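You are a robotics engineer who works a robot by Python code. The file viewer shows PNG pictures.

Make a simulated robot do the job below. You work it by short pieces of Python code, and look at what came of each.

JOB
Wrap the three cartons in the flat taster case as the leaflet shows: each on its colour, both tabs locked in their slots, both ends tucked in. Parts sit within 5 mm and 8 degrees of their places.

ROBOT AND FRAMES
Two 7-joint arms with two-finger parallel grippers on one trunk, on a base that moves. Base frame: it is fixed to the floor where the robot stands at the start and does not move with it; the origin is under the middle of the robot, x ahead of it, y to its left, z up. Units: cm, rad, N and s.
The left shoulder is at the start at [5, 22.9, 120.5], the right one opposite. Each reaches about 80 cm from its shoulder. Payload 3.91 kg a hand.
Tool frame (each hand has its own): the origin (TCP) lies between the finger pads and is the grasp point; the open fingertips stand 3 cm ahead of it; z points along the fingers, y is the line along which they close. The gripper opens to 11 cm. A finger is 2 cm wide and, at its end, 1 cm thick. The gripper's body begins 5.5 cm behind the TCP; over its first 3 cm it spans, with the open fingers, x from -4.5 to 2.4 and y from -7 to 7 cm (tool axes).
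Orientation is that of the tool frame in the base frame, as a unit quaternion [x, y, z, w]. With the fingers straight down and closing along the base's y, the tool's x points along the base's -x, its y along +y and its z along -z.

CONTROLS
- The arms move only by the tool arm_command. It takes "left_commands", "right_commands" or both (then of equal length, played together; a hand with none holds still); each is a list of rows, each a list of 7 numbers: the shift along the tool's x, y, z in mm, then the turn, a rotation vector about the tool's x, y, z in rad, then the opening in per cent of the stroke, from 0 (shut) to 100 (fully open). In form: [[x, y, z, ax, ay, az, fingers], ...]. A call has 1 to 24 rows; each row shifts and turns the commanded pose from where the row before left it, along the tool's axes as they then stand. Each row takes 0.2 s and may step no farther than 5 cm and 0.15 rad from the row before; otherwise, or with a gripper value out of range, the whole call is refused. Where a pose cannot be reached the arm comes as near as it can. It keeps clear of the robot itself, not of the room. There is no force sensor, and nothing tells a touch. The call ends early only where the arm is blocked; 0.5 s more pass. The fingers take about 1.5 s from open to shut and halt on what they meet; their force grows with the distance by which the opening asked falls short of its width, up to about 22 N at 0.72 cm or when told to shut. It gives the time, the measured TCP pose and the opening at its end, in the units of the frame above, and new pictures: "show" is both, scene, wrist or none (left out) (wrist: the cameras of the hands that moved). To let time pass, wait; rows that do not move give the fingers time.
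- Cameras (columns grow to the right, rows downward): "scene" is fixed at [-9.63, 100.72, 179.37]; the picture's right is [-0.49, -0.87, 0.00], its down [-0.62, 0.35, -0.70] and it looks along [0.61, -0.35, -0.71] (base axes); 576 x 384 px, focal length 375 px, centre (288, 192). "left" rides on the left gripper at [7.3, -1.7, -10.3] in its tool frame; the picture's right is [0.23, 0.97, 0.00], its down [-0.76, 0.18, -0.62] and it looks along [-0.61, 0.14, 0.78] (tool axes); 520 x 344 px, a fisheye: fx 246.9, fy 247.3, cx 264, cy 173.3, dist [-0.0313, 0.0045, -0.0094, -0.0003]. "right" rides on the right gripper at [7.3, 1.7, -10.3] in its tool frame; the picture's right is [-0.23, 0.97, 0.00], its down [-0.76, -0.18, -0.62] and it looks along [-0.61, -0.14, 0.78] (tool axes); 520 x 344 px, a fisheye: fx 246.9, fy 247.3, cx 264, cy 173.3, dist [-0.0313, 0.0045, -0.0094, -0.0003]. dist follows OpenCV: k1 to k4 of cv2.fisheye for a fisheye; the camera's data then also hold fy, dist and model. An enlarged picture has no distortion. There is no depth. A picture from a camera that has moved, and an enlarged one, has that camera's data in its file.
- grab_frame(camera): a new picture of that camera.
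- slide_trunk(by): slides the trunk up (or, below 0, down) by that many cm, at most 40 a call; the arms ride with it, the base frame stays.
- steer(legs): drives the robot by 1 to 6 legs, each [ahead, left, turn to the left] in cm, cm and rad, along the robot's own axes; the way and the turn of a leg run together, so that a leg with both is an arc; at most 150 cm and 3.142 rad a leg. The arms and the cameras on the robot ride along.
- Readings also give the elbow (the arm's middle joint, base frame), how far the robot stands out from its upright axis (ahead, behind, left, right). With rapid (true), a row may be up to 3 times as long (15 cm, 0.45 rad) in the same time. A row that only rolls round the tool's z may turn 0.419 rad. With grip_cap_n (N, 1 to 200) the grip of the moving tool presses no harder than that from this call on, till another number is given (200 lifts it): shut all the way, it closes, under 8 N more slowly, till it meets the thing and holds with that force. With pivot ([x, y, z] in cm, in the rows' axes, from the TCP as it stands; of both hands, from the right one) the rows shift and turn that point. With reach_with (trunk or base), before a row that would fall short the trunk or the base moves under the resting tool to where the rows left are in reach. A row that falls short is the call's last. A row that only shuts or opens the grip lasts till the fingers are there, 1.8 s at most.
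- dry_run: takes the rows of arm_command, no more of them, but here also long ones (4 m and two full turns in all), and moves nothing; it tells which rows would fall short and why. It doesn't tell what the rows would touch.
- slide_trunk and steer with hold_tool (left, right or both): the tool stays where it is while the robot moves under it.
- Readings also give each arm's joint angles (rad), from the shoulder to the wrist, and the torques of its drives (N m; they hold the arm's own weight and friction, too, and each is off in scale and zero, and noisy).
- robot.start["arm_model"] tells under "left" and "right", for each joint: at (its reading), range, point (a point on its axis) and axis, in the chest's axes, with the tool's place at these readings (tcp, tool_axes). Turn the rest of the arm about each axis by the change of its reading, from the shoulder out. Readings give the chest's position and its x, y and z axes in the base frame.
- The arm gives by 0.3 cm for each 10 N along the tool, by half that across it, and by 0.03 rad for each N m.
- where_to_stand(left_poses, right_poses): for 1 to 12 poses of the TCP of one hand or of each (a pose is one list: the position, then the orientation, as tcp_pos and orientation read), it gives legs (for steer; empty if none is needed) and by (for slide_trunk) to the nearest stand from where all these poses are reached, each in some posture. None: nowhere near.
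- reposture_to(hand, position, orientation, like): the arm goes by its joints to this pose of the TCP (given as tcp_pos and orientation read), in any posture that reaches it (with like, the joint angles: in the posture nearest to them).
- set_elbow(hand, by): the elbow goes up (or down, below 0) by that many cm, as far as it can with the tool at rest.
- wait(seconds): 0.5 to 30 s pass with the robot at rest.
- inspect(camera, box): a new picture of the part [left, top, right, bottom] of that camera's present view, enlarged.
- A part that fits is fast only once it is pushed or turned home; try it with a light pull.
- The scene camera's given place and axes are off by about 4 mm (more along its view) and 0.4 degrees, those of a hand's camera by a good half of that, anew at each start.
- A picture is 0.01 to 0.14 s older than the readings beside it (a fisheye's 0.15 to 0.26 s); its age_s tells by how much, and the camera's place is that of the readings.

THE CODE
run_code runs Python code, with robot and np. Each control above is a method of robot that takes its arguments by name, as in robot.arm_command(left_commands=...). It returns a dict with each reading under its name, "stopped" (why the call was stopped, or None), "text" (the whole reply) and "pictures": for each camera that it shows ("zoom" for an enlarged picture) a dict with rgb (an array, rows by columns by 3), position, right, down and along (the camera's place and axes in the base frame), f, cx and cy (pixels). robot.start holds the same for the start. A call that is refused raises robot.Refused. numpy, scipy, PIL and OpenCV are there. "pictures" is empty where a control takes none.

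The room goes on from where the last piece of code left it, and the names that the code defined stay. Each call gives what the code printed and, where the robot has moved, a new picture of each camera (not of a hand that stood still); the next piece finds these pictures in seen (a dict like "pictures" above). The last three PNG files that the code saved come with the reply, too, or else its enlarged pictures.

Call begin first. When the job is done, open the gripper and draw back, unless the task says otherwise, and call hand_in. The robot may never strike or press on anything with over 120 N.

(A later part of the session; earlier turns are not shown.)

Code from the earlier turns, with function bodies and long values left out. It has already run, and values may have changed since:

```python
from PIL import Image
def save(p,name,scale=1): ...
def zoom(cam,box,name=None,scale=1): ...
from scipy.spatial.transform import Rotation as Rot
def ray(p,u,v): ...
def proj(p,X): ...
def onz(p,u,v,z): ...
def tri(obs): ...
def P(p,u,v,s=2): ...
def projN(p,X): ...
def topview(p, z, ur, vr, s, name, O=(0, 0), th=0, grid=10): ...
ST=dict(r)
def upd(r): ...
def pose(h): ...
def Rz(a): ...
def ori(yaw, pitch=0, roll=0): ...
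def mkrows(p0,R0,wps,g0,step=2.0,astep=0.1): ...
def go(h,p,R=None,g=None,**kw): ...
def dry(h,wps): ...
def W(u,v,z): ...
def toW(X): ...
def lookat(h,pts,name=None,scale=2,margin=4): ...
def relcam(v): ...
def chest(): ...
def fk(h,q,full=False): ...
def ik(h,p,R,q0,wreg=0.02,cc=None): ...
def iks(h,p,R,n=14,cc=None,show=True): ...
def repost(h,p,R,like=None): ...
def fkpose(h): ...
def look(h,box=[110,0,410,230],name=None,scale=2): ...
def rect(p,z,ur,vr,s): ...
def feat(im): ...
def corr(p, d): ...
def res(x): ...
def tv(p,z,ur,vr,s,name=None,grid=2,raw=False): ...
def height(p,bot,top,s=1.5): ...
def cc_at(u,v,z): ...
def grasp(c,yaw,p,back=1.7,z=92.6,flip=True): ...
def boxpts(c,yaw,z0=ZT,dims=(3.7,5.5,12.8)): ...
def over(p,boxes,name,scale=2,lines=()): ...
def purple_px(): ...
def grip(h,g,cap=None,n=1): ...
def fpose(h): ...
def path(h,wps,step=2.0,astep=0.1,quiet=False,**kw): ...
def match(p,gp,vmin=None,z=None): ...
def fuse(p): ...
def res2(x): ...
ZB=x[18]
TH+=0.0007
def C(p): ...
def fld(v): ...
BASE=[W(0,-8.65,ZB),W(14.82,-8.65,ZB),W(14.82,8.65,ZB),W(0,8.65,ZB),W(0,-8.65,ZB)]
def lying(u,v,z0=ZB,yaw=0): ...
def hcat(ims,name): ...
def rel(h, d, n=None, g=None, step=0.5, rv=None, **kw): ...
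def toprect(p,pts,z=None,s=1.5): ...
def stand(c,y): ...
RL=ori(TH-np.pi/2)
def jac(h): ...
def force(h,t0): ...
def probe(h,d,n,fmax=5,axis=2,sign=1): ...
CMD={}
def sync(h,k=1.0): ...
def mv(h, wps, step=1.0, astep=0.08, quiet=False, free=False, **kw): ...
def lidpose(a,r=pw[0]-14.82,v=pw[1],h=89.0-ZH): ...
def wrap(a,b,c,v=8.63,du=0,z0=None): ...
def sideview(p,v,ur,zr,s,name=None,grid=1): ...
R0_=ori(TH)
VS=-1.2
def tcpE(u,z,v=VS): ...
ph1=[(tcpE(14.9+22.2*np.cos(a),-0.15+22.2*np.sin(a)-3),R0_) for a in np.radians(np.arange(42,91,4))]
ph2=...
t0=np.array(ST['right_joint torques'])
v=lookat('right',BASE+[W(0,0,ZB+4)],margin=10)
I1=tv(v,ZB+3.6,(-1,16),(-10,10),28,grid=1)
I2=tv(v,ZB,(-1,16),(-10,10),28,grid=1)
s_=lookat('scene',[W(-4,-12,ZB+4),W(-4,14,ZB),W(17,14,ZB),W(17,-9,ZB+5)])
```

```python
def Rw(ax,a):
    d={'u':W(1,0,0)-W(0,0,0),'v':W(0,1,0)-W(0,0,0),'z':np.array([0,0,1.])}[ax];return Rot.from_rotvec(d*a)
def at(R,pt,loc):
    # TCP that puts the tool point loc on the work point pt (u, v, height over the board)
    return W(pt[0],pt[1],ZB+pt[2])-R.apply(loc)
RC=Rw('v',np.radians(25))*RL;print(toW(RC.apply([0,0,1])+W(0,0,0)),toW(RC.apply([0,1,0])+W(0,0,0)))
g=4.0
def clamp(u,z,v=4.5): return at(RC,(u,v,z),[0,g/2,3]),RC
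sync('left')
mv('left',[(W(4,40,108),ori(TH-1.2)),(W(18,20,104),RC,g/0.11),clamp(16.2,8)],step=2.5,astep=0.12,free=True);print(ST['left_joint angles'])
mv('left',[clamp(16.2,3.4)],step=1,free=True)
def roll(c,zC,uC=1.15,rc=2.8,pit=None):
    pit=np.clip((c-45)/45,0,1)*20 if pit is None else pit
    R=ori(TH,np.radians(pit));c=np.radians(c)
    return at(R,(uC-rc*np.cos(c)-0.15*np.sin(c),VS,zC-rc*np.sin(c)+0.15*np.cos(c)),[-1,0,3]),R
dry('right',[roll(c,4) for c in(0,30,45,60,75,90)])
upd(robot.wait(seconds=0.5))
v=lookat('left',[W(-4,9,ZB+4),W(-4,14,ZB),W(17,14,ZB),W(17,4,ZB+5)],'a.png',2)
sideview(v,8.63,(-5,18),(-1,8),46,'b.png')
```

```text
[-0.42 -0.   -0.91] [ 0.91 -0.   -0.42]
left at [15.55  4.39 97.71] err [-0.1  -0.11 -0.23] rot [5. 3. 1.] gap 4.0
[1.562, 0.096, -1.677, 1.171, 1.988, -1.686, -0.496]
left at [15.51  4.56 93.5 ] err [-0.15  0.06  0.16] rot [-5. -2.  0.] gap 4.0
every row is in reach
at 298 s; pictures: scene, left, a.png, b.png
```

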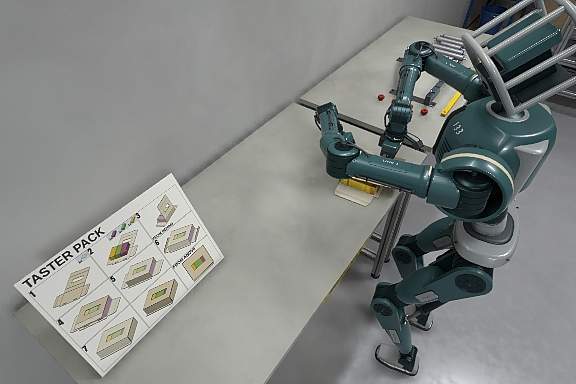

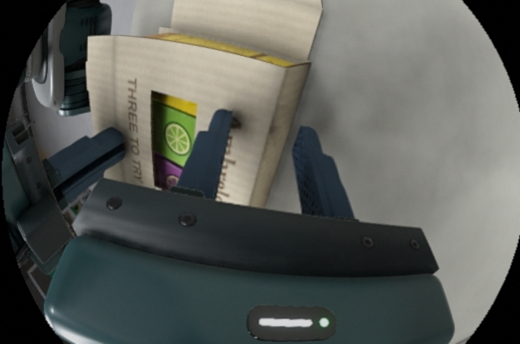

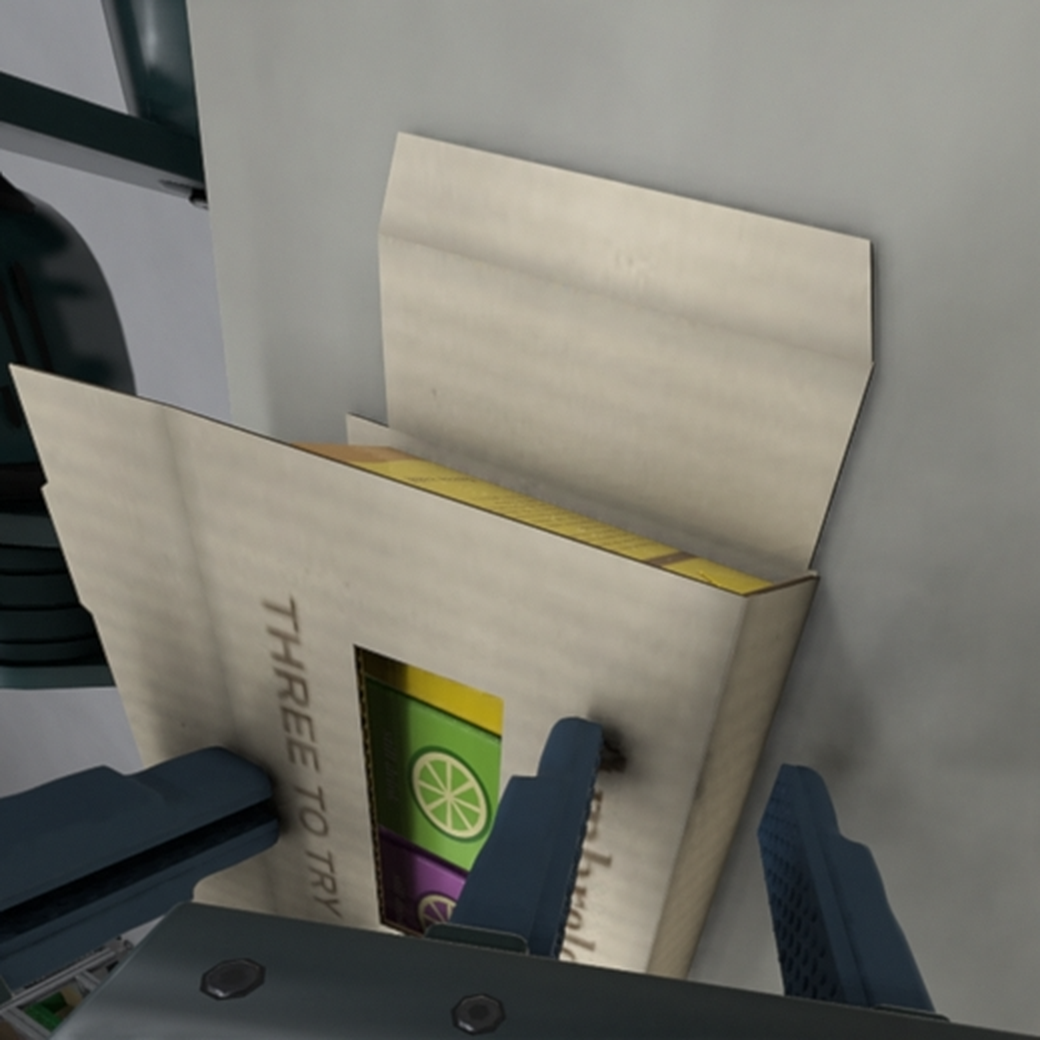

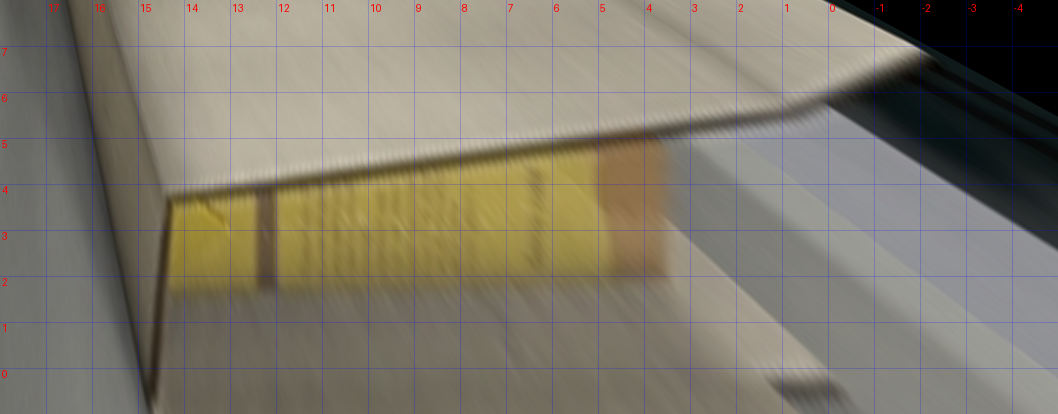

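```python
mv('left',[clamp(15.05,3.2)],step=0.4)
mv('right',[roll(0,5.6),roll(0,3.85)],step=0.5)
t0=np.array(ST['right_joint torques'])
mv('right',[roll(c,3.85) for c in range(5,46,5)],step=0.5);print(force('right',t0))
upd(robot.wait(seconds=0.5))
FB=[W(-4,-10,ZB),W(-4,14,ZB),W(16,14,ZB),W(16,-9,ZB+5),W(-3,-9,ZB+5)]
def obs():
    upd(robot.wait(seconds=0.5))
    a=lookat('left',[W(-4,9,ZB+4),W(-3,12,ZB),W(16,12,ZB),W(16,4,ZB+5)],'a.png',1.6)
    b=lookat('right',[W(-3,-9.5,ZB),W(-3,9.5,ZB),W(2,9.5,ZB+5),W(2,-9.5,ZB+5)],'b.png',2)
    c=lookat('scene',[W(-4,-9,ZB+4),W(-4,11,ZB),W(8,11,ZB),W(8,-9,ZB+5)],'c.png',1.6)
    return a,b,c
oa,ob,oc=obs()
```

```text
left at [14.37  4.57 93.12] err [-0.14  0.07 -0.03] rot [-4. -2.  1.] gap 4.0
right at [-2.6  -1.1  93.37] err [ 0.05  0.1  -0.01] rot [-3. -1. -1.] gap 0.68
right at [-2.36 -1.02 91.65] err [-0.42  0.18  0.29] rot [-1.  4.  3.] gap 0.68
[-5.37  3.04  5.49]
at 305 s; pictures: scene, right, left, a.png, b.png, c.png
```

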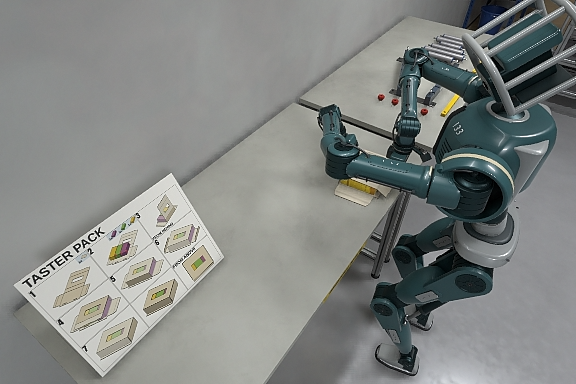

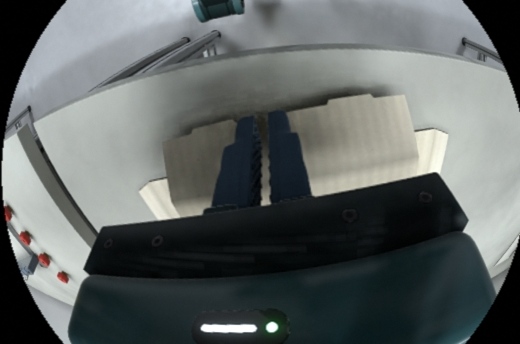

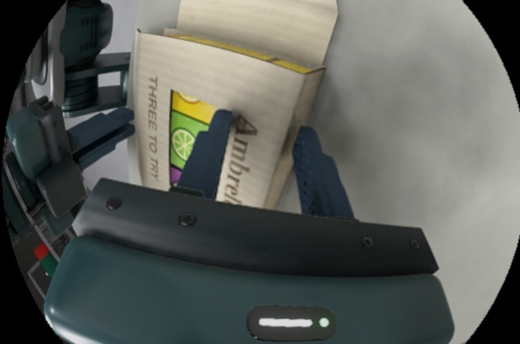

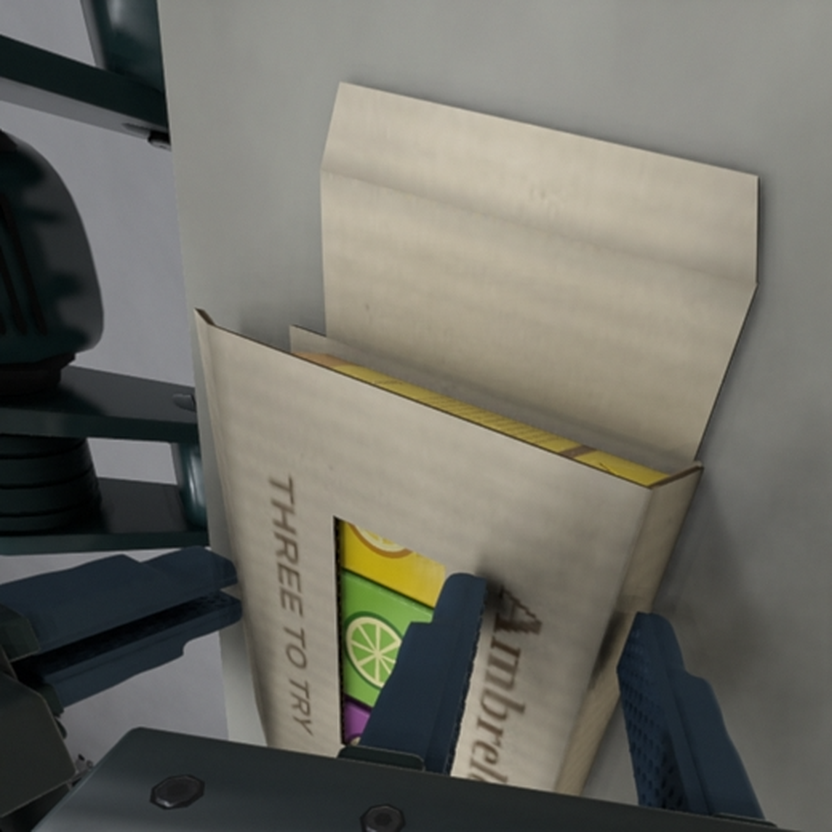

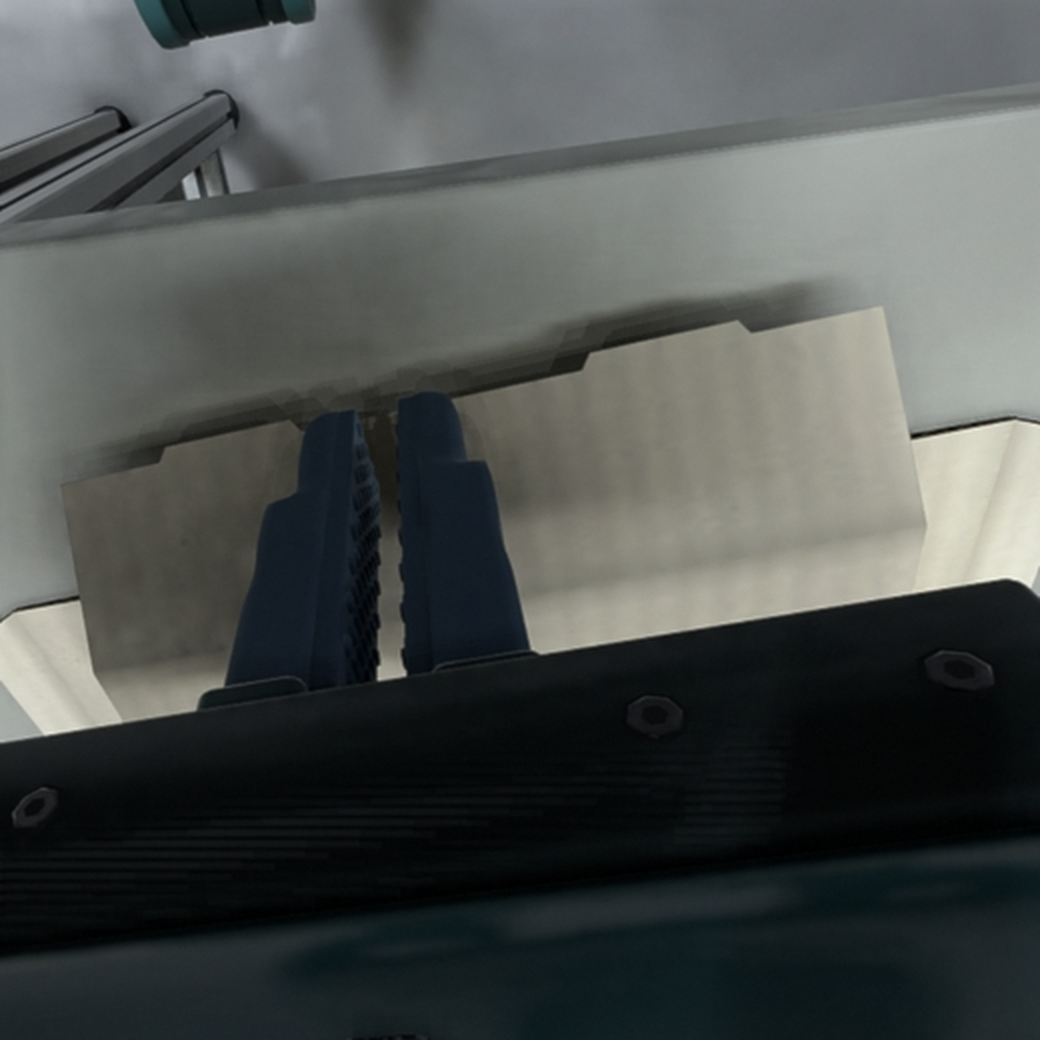

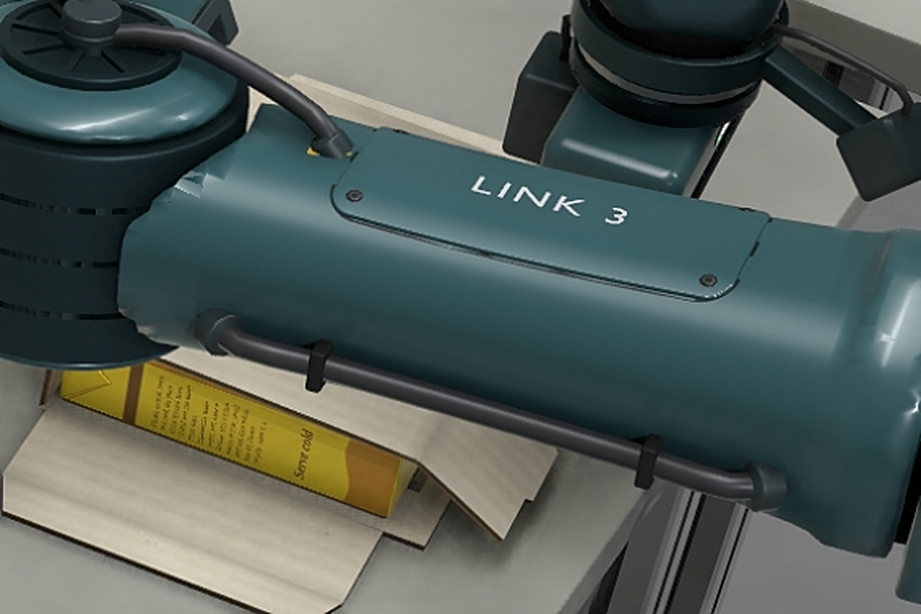

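```python
def prof(name='a.png',ur=(-4,16),zr=(-1,6),s=54):
    c=lookat('scene',[W(ur[0],8.6,ZB+zr[0]),W(ur[0],8.6,ZB+zr[1]),W(ur[1],8.6,ZB+zr[0]),W(ur[1],8.6,ZB+zr[1])],margin=1)
    return sideview(c,8.6,ur,zr,s,name)
prof();prof('b.png',(-4,4),(-1,6),100)
print(toW(fpose('right')[0]),toW(CMD['right'][0]),toW(fpose('left')[0]),toW(CMD['left'][0]),ST['right_joint angles'])
```

```text
[-2.35 -1.03 91.59] [-1.94 -1.2  91.35] [14.33  4.54 93.09] [14.51  4.5  93.14] [1.593, 0.456, -1.902, 2.33, 1.367, -1.325, 1.897]
at 305 s; pictures: a.png, b.png
```

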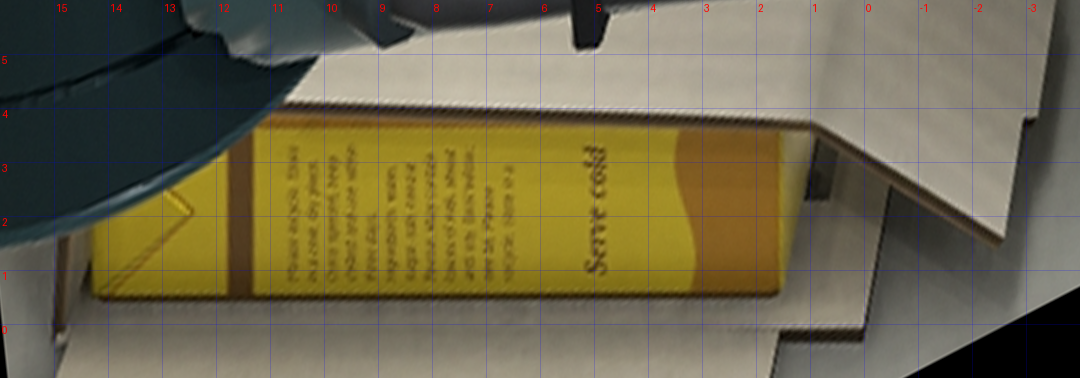

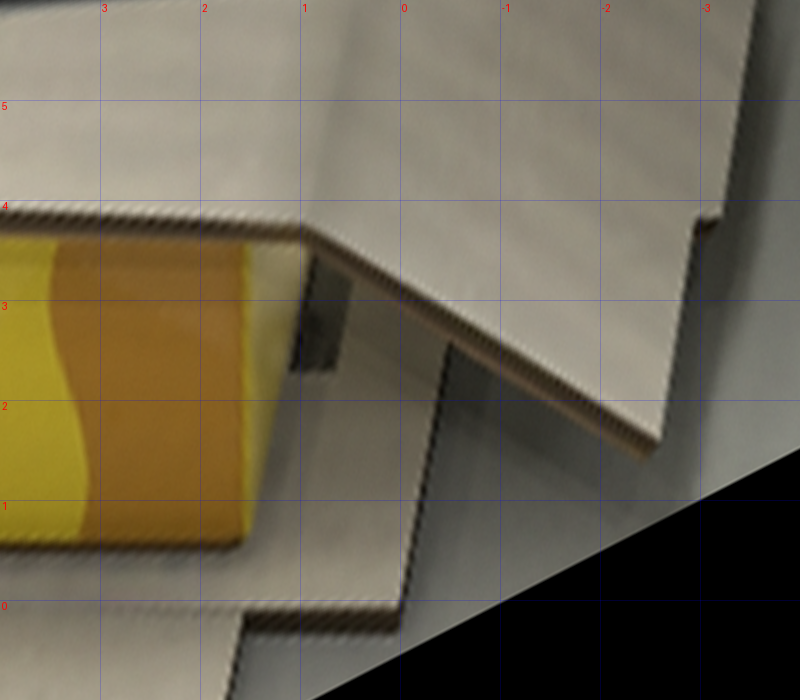

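```python
OFF=W(0.35,0,-0.15)-W(0,0,0)
def rollo(c,zC,uC=1.1,rc=2.7,pit=None):
    p,R=roll(c,zC,uC,rc,pit);return p+OFF,R
mv('right',[rollo(c,3.7) for c in (42,46,50,54)],step=0.3);print(force('right',t0))
upd(robot.wait(seconds=0.5))
prof('b.png',(-4,4),(-1,6),100)
def edge(h='right',loc=(-1,0,3)):
    p,R=fpose(h);return toW(p+R.apply(loc))-[0,0,ZB]
print(edge(),edge('left',(0,2,3)))
```

```text
right at [-1.86 -1.08 90.94] err [-0.39  0.12  0.19] rot [4. 7. 3.] gap 0.67
[-5.2   1.93 -0.21]
[-0.57 -1.1   1.59] [14.93  4.52  3.16]
at 306 s; pictures: scene, right, b.png
```

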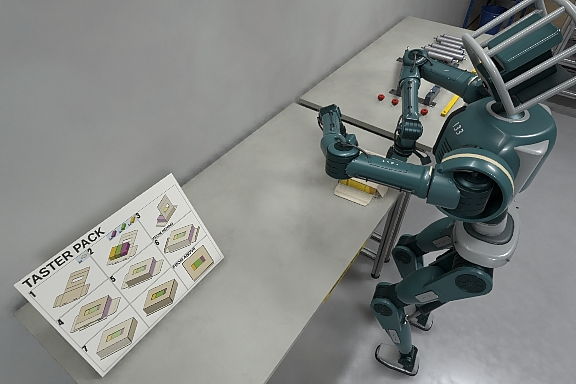

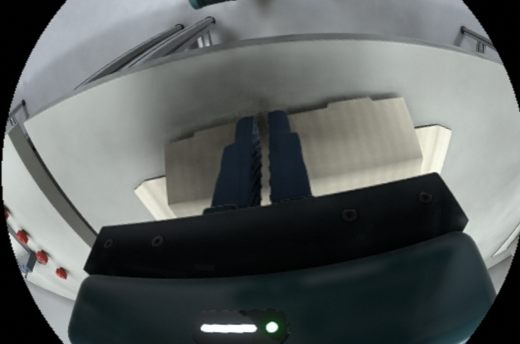

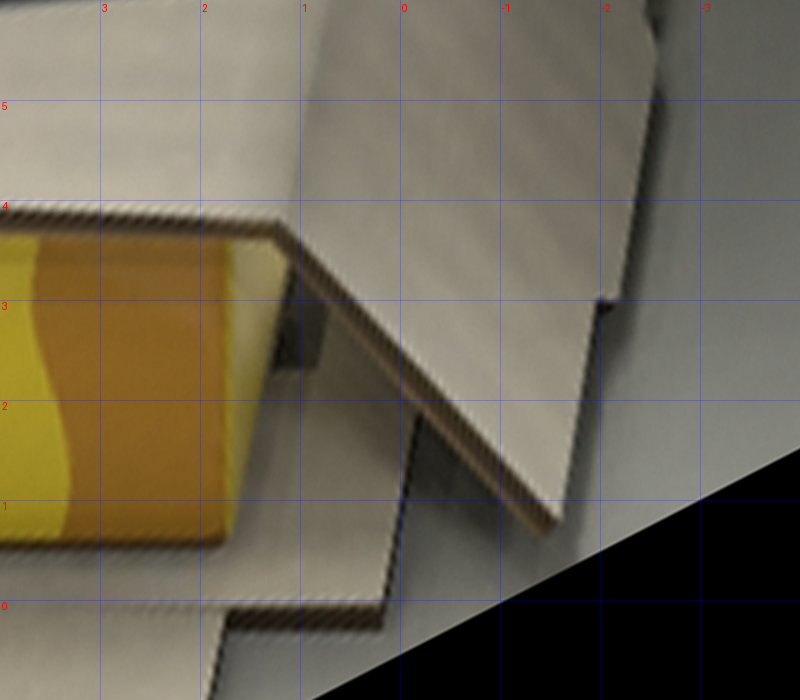

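```python
def nudge(h,d,dR=None,loc=(0,0,0),step=0.2,**kw):
    p,R=CMD[h];e=p+R.apply(loc)+(W(*d)-W(0,0,0));R2=R if dR is None else dR*R
    return mv(h,[(e-R2.apply(loc),R2)],step=step,**kw)
nudge('right',(0.6,0,0.25),Rw('v',np.radians(-4)),(-1,0,3),step=0.15);print(force('right',t0))
upd(robot.wait(seconds=0.5))
prof('b.png',(-4,4),(-1,6),100)
print(edge(),edge('left',(0,2,3)))
```

```text
right at [-1.43 -1.1  90.9 ] err [-0.36  0.1  -0.02] rot [-1.  7.  4.] gap 0.67
[-6.19  2.34 -0.12]
[-0.02 -1.07  1.68] [15.    4.6   3.19]
at 308 s; pictures: scene, right, b.png
```

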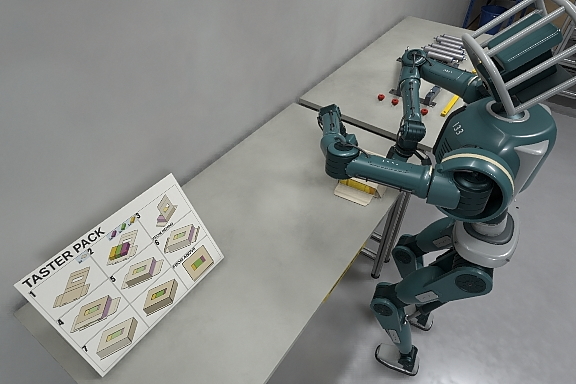

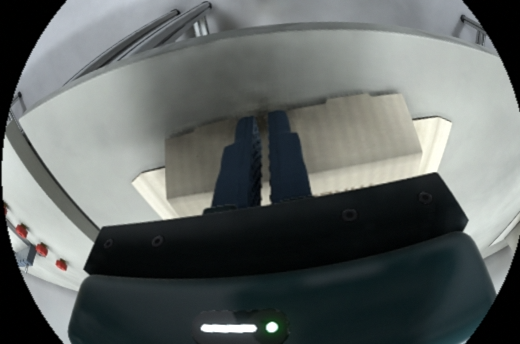

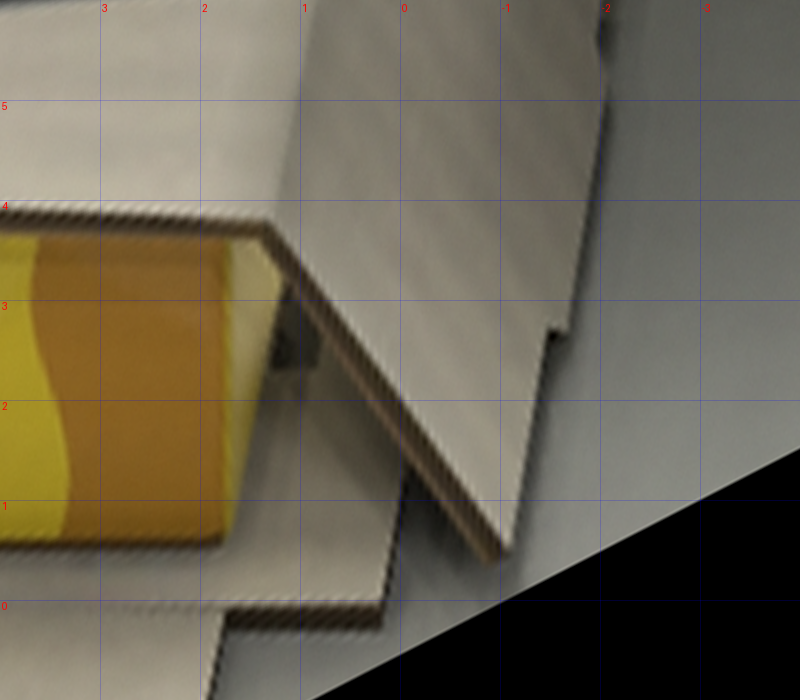

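```python
nudge('right',(0.5,0,0.12),Rw('v',np.radians(-4)),(-1,0,3),step=0.15);print(force('right',t0))
upd(robot.wait(seconds=0.5))
prof('b.png',(-4,4),(-1,6),100)
print(edge(),edge('left',(0,2,3)))
b=lookat('right',[W(-2,2,ZB),W(-2,9.5,ZB),W(2,9.5,ZB+4),W(2,2,ZB+4)],'a.png',1.6)
```

```text
right at [-1.22 -0.96 91.01] err [-0.46  0.24  0.08] rot [1. 9. 4.] gap 0.67
[-5.95  3.7  -1.11]
[ 0.38 -0.98  1.9 ] [15.02  4.62  3.2 ]
at 309 s; pictures: scene, right, b.png, a.png
```

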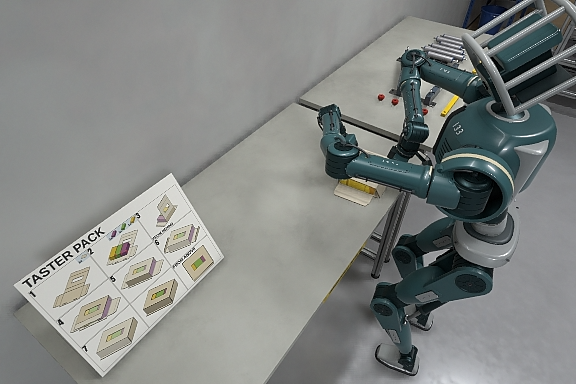

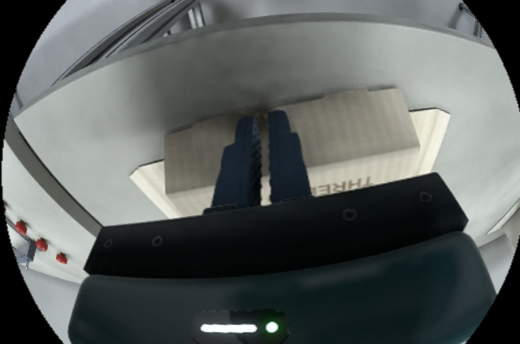

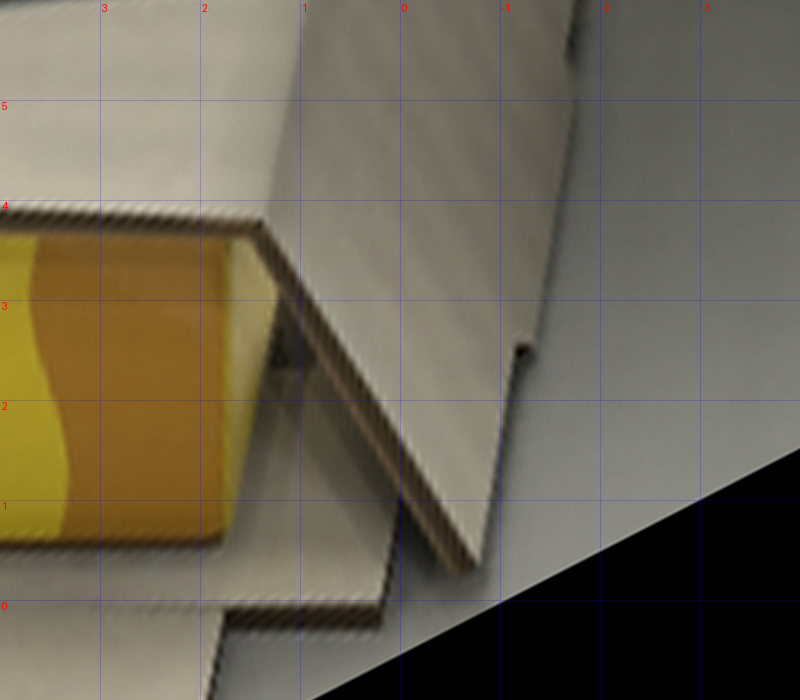

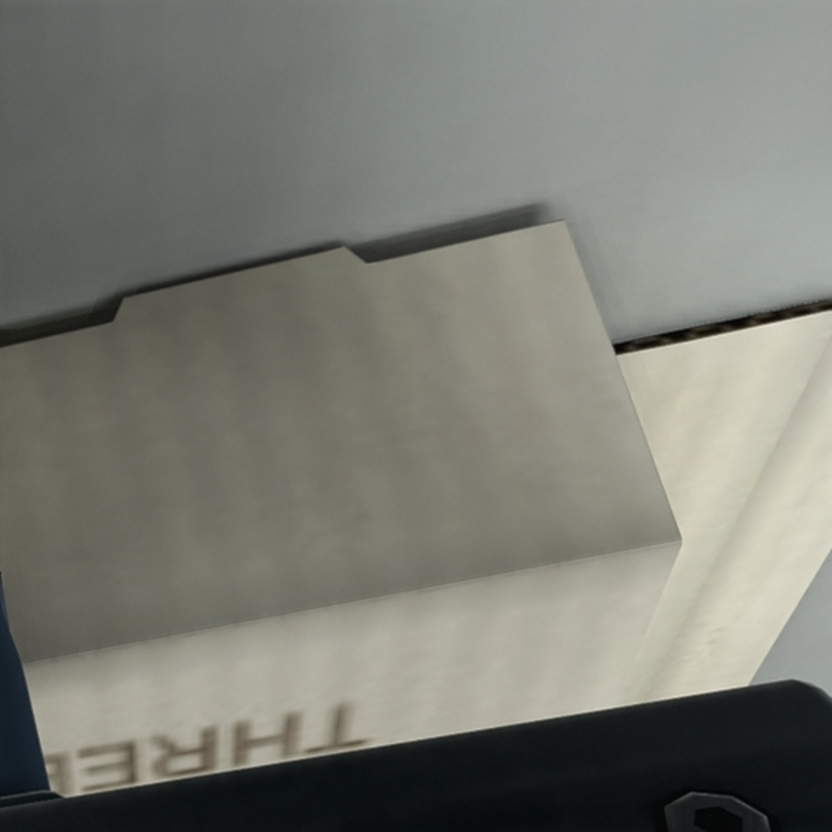

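```python
nudge('right',(-0.42,0,-0.75),step=0.25);print(force('right',t0),edge())
for i in range(3):
    nudge('right',(0.2,0,0),step=0.1,quiet=True);print(force('right',t0),edge(),toW(fpose('right')[0])-toW(CMD['right'][0]))
upd(robot.wait(seconds=0.5))
prof('b.png',(-4,4),(-1,6),100)
b=lookat('right',[W(-2,2,ZB),W(-2,9.5,ZB),W(2,9.5,ZB+4),W(2,2,ZB+4)],'a.png',1.6)
```

```text
right at [-1.55 -1.15 90.29] err [-0.37  0.05  0.11] rot [3. 7. 4.] gap 0.67
[-4.6   2.31  1.45] [ 0.03 -1.13  1.17]
[-6.98  0.83  0.28] [ 0.09 -1.08  1.13] [-0.51  0.12  0.07]
[-9.06  2.9   0.66] [ 0.36 -1.13  1.17] [-0.44  0.05  0.12]
[-10.68   1.24   1.2 ] [ 0.39 -1.14  1.27] [-0.59  0.05  0.22]
at 313 s; pictures: scene, right, b.png, a.png
```

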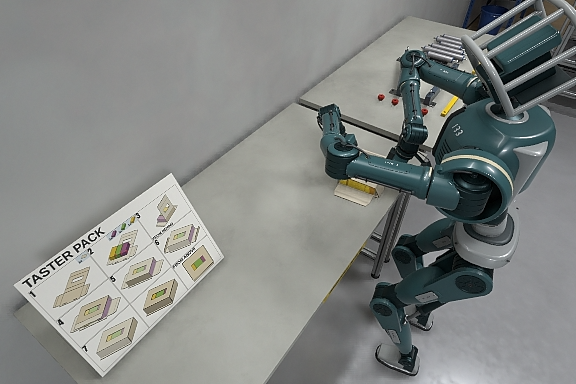

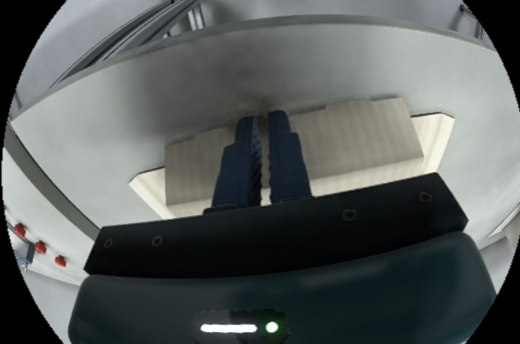

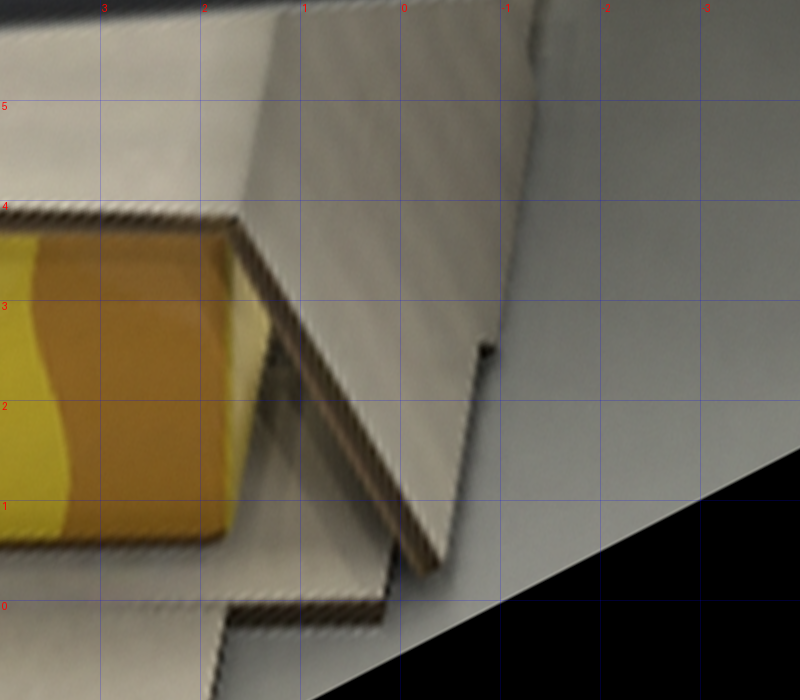

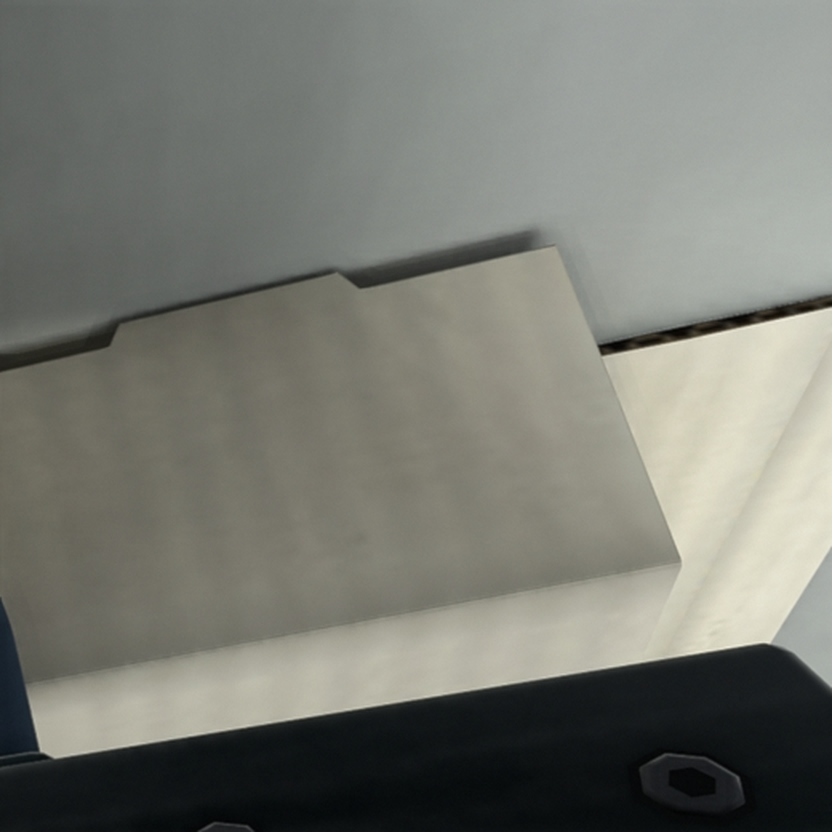

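```python
nudge('right',(-0.9,0,0),step=0.3)
nudge('right',(-0.7,0,0.55),step=0.3);print(force('right',t0),edge())
upd(robot.wait(seconds=0.5))
I1=prof(None,(-4,16),(-1,6),50)
nudge('left',(0,-1.6,0),step=0.3)
gcur=4.0
for gn in(4.6,5.2,5.8,6.4):
    p,R=CMD['left'];mv('left',[(p-R.apply([0,(gn-gcur)/2,0]),R,gn/0.11,2)],quiet=True);gcur=gn
print(edge('left',(0,3.2,3)),ST['left_finger_gap'])
upd(robot.wait(seconds=0.5))
I2=prof(None,(-4,16),(-1,6),50)
def vcat(ims,name):
    I=Image.new('RGB',(max(i.width for i in ims),sum(i.height for i in ims)));y=0
    for i in ims: I.paste(i,(0,y));y+=i.height
    I.save(name)
vcat([I1,I2],'b.png')
a=lookat('left',[W(-2,9,ZB+4),W(-1,12,ZB),W(17,12,ZB),W(17,-1,ZB+5)],'a.png',1.8)
```

```text
right at [-1.54 -1.1  90.25] err [-0.06  0.1   0.07] rot [0. 4. 3.] gap 0.66
right at [-2.17 -1.09 90.73] err [ 0.01  0.11 -0.  ] rot [0. 0. 1.] gap 0.66
[ 0.41  1.68 -2.34] [-0.57 -1.08  1.62]
left at [14.51  2.81 93.14] err [ 0.01 -0.09 -0.01] rot [-0. -3. -3.] gap 4.03
[15.05  2.92  3.18] 6.46
at 320 s; pictures: scene, right, left, b.png, a.png
```

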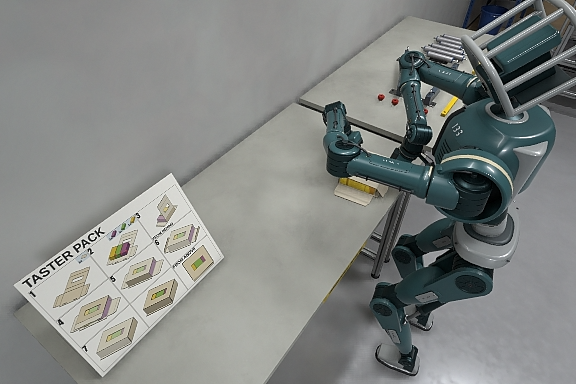

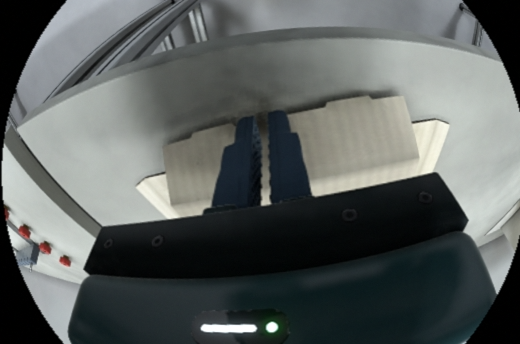

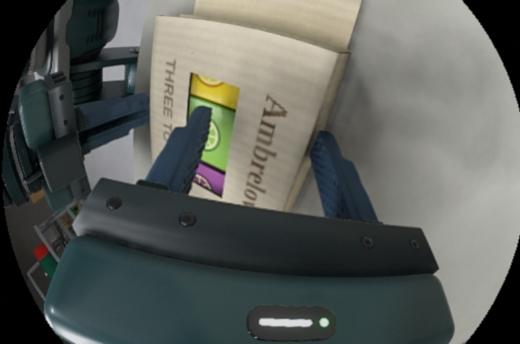

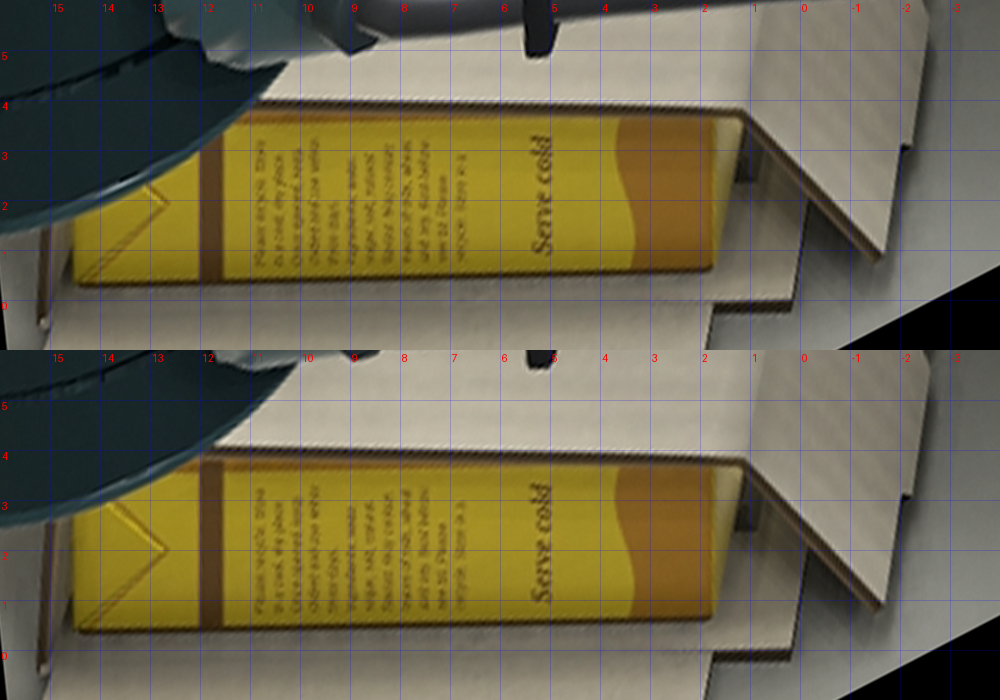

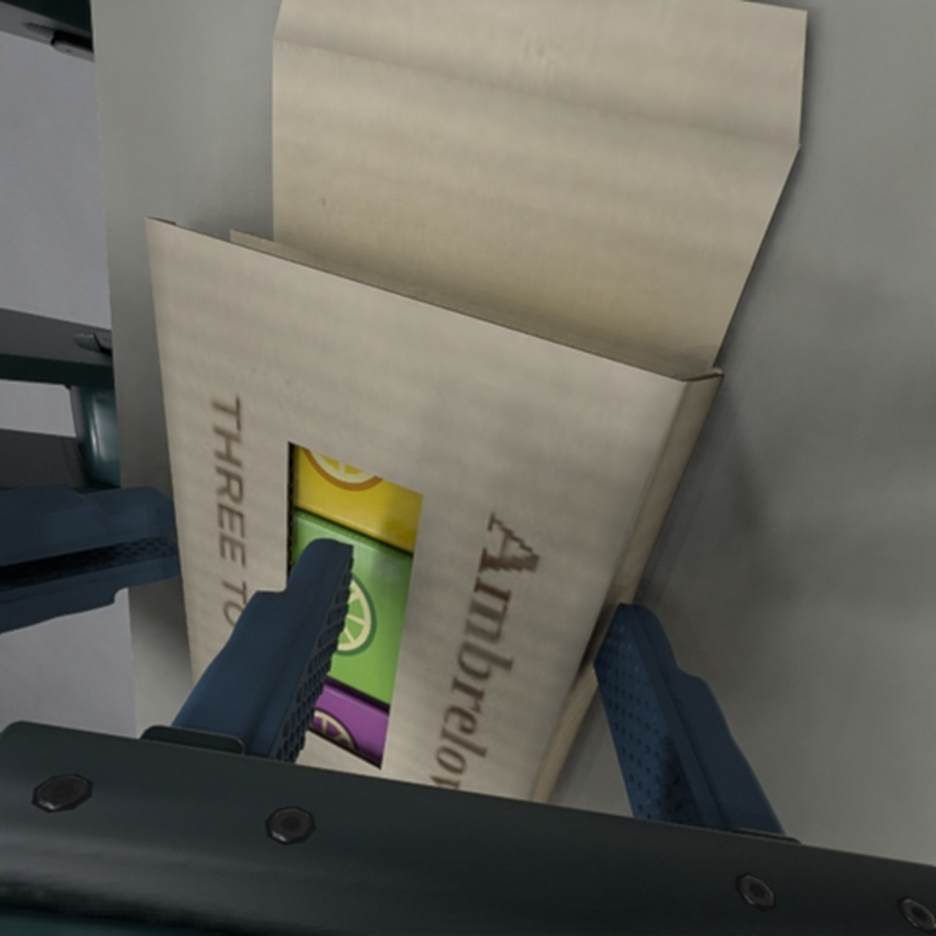

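```python
def clampb(b,u,z,g,v=2.8):
    R=Rw('v',np.radians(b))*RL;return at(R,(u,v,z),[0,g/2,3]),R
mv('left',[clampb(b,15.1,z,6.4) for b,z in((20,3.3),(15,3.45),(10,3.6),(5,3.7),(0,3.8))],step=0.6)
print(edge('left',(0,3.2,3)),edge('left',(0,-3.2,3)))
upd(robot.wait(seconds=0.5))
a=lookat('left',[W(3,7,ZB+4),W(3,-2,ZB+4),W(17,7,ZB+4),W(17,-2,ZB+4)],'a.png',1.8)
prof('b.png',(-4,16),(-1,6),50)
```

```text
left at [11.86  2.92 92.97] err [-0.04  0.12 -0.21] rot [-1. -1. -2.] gap 6.45
[15.06  2.91  3.59] [8.66 2.92 3.58]
at 323 s; pictures: scene, left, a.png, b.png
```

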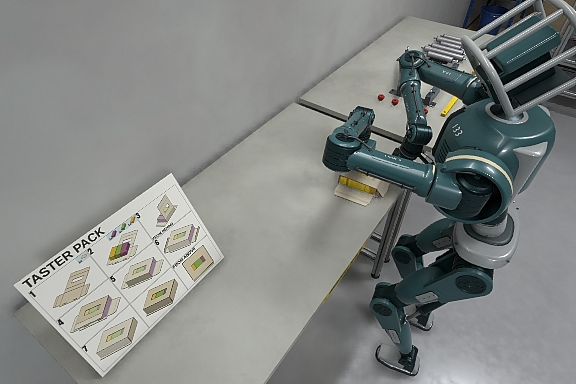

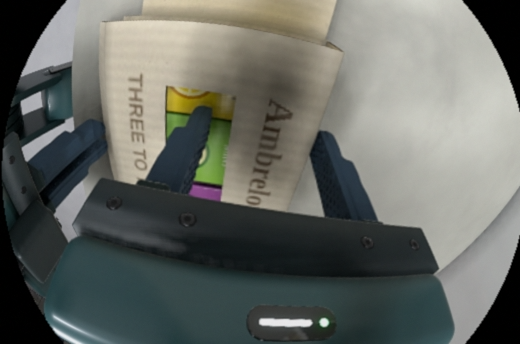

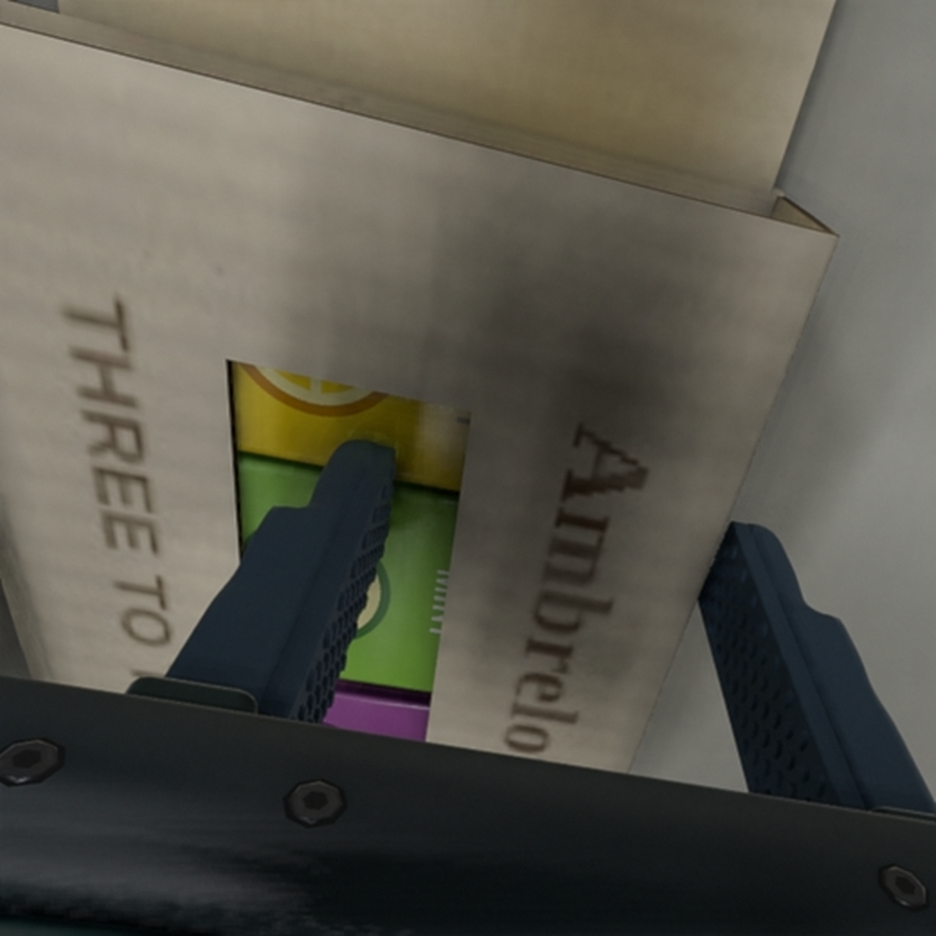

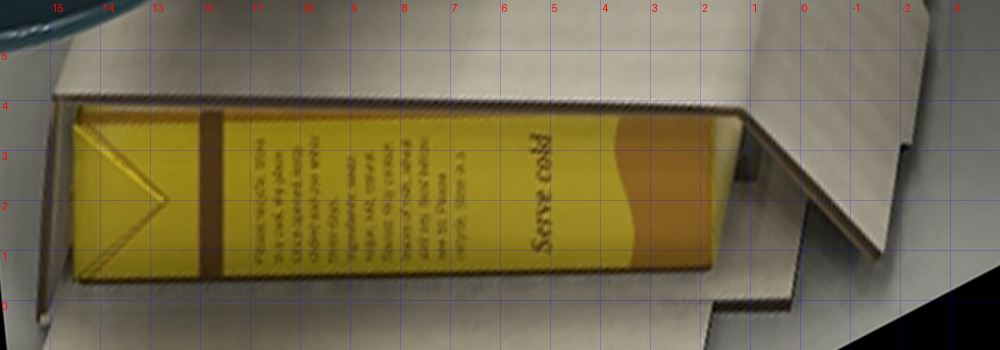

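```python
nudge('left',(0,0,0.04))
p,R=CMD['left'];du=W(1,0,0)-W(0,0,0)
mv('left',[(p+0.3*du,R,5.8/0.11,2),(p+0.55*du,R,5.3/0.11,2)])
grip('left',0,21,3)
print(edge('left',(0,2.55,3)),edge('left',(0,-2.55,3)))
def turn(h,pt,deg,d=(0,0,0),ax='v',n=None,step=0.15,**kw):
    # turn the commanded pose about a work axis through pt (u,v,height), and shift it by d
    p,R=CMD[h];c=W(pt[0],pt[1],ZB+pt[2]);n=n or max(1,int(abs(deg)/2));w=[]
    for i in range(1,n+1):
        Q=Rw(ax,np.radians(deg*i/n));w.append((c+Q.apply(p-c)+(W(*d)-W(0,0,0))*i/n,Q*R))
    return mv(h,w,step=step,**kw)
# lift lid 3.5 deg about B (front goes up); the right fingers rise with the wall
nudge('right',(0,0,0.8),quiet=True)
turn('left',(14.9,0,4.15),3.5,(0.25,0,0))
upd(robot.wait(seconds=0.5))
prof('b.png',(-4,16),(-1,6),50);print(edge())
```

```text
left at [11.82  2.91 92.98] err [-0.08  0.11 -0.24] rot [-1. -1. -3.] gap 6.45
left at [12.44  2.92 93.  ] err [-0.01  0.12 -0.22] rot [-2. -4. -0.] gap 5.3
left gap 5.09 None
[15.01  2.91  3.63] [9.91 2.92 3.61]
left at [13.05  2.89 93.14] err [ 0.18  0.09 -0.22] rot [ 0. -5.  1.] gap 5.04
[-0.57 -1.08  2.28]
at 328 s; pictures: scene, right, left, b.png
```

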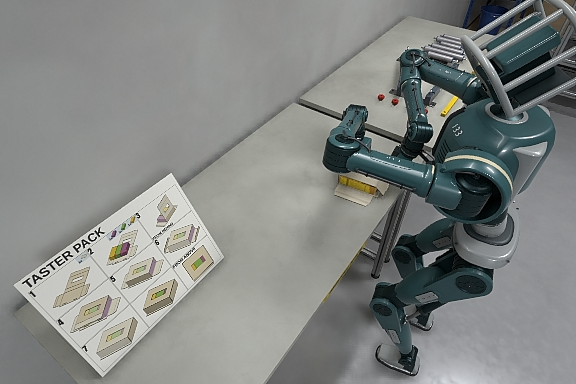

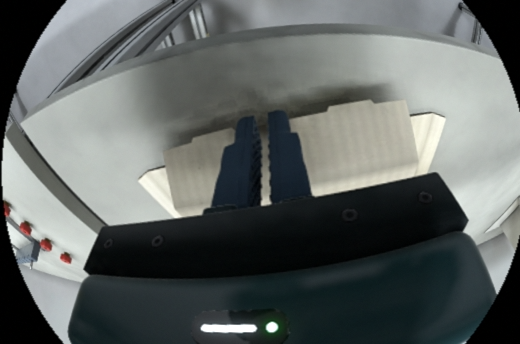

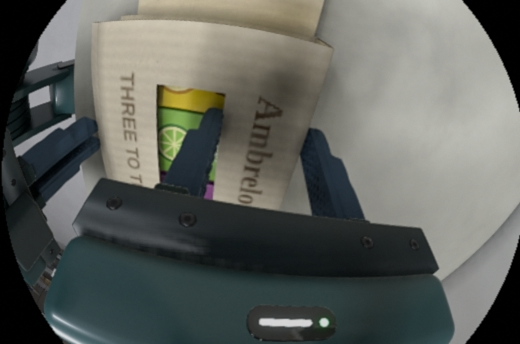

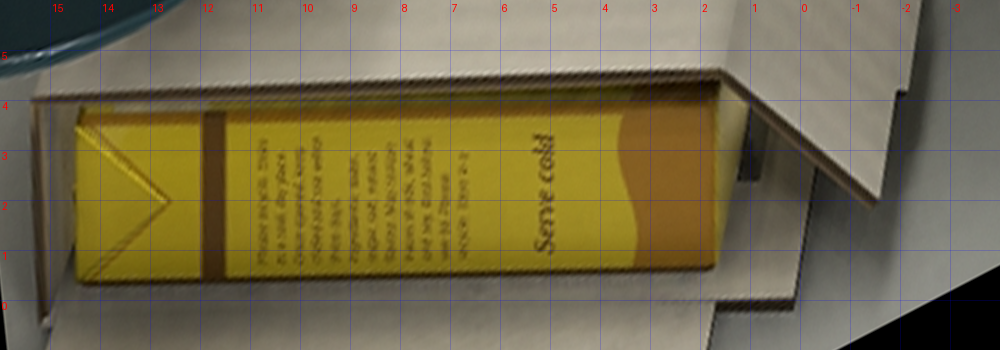

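```python
turn('left',(15.2,0,4.15),1.5,(-0.3,0,0))
OFF=W(0.3,0,-0.08)-W(0,0,0)
mv('right',[rollo(c,4.75,1.45,2.9,pit) for c,pit in((42,12),(48,12),(54,13),(60,14),(66,15),(70,16))],step=0.2);print(force('right',t0),edge())
upd(robot.wait(seconds=0.5))
prof('b.png',(-4,16),(-1,6),50);prof('a.png',(-3,4),(-1,6),100);print(edge('left',(0,2.55,3)),edge('left',(0,-2.55,3)))
```

```text
left at [12.88  2.85 93.22] err [ 0.24  0.05 -0.21] rot [ -2. -16.   1.] gap 5.09
right at [-1.26 -1.22 90.97] err [-0.09 -0.02 -0.01] rot [-2. 10.  2.] gap 0.65
[-4.4   0.16  1.32] [ 0.5  -1.22  1.97]
[15.26  2.88  3.66] [10.17  2.84  4.02]
at 332 s; pictures: scene, right, b.png, a.png
```

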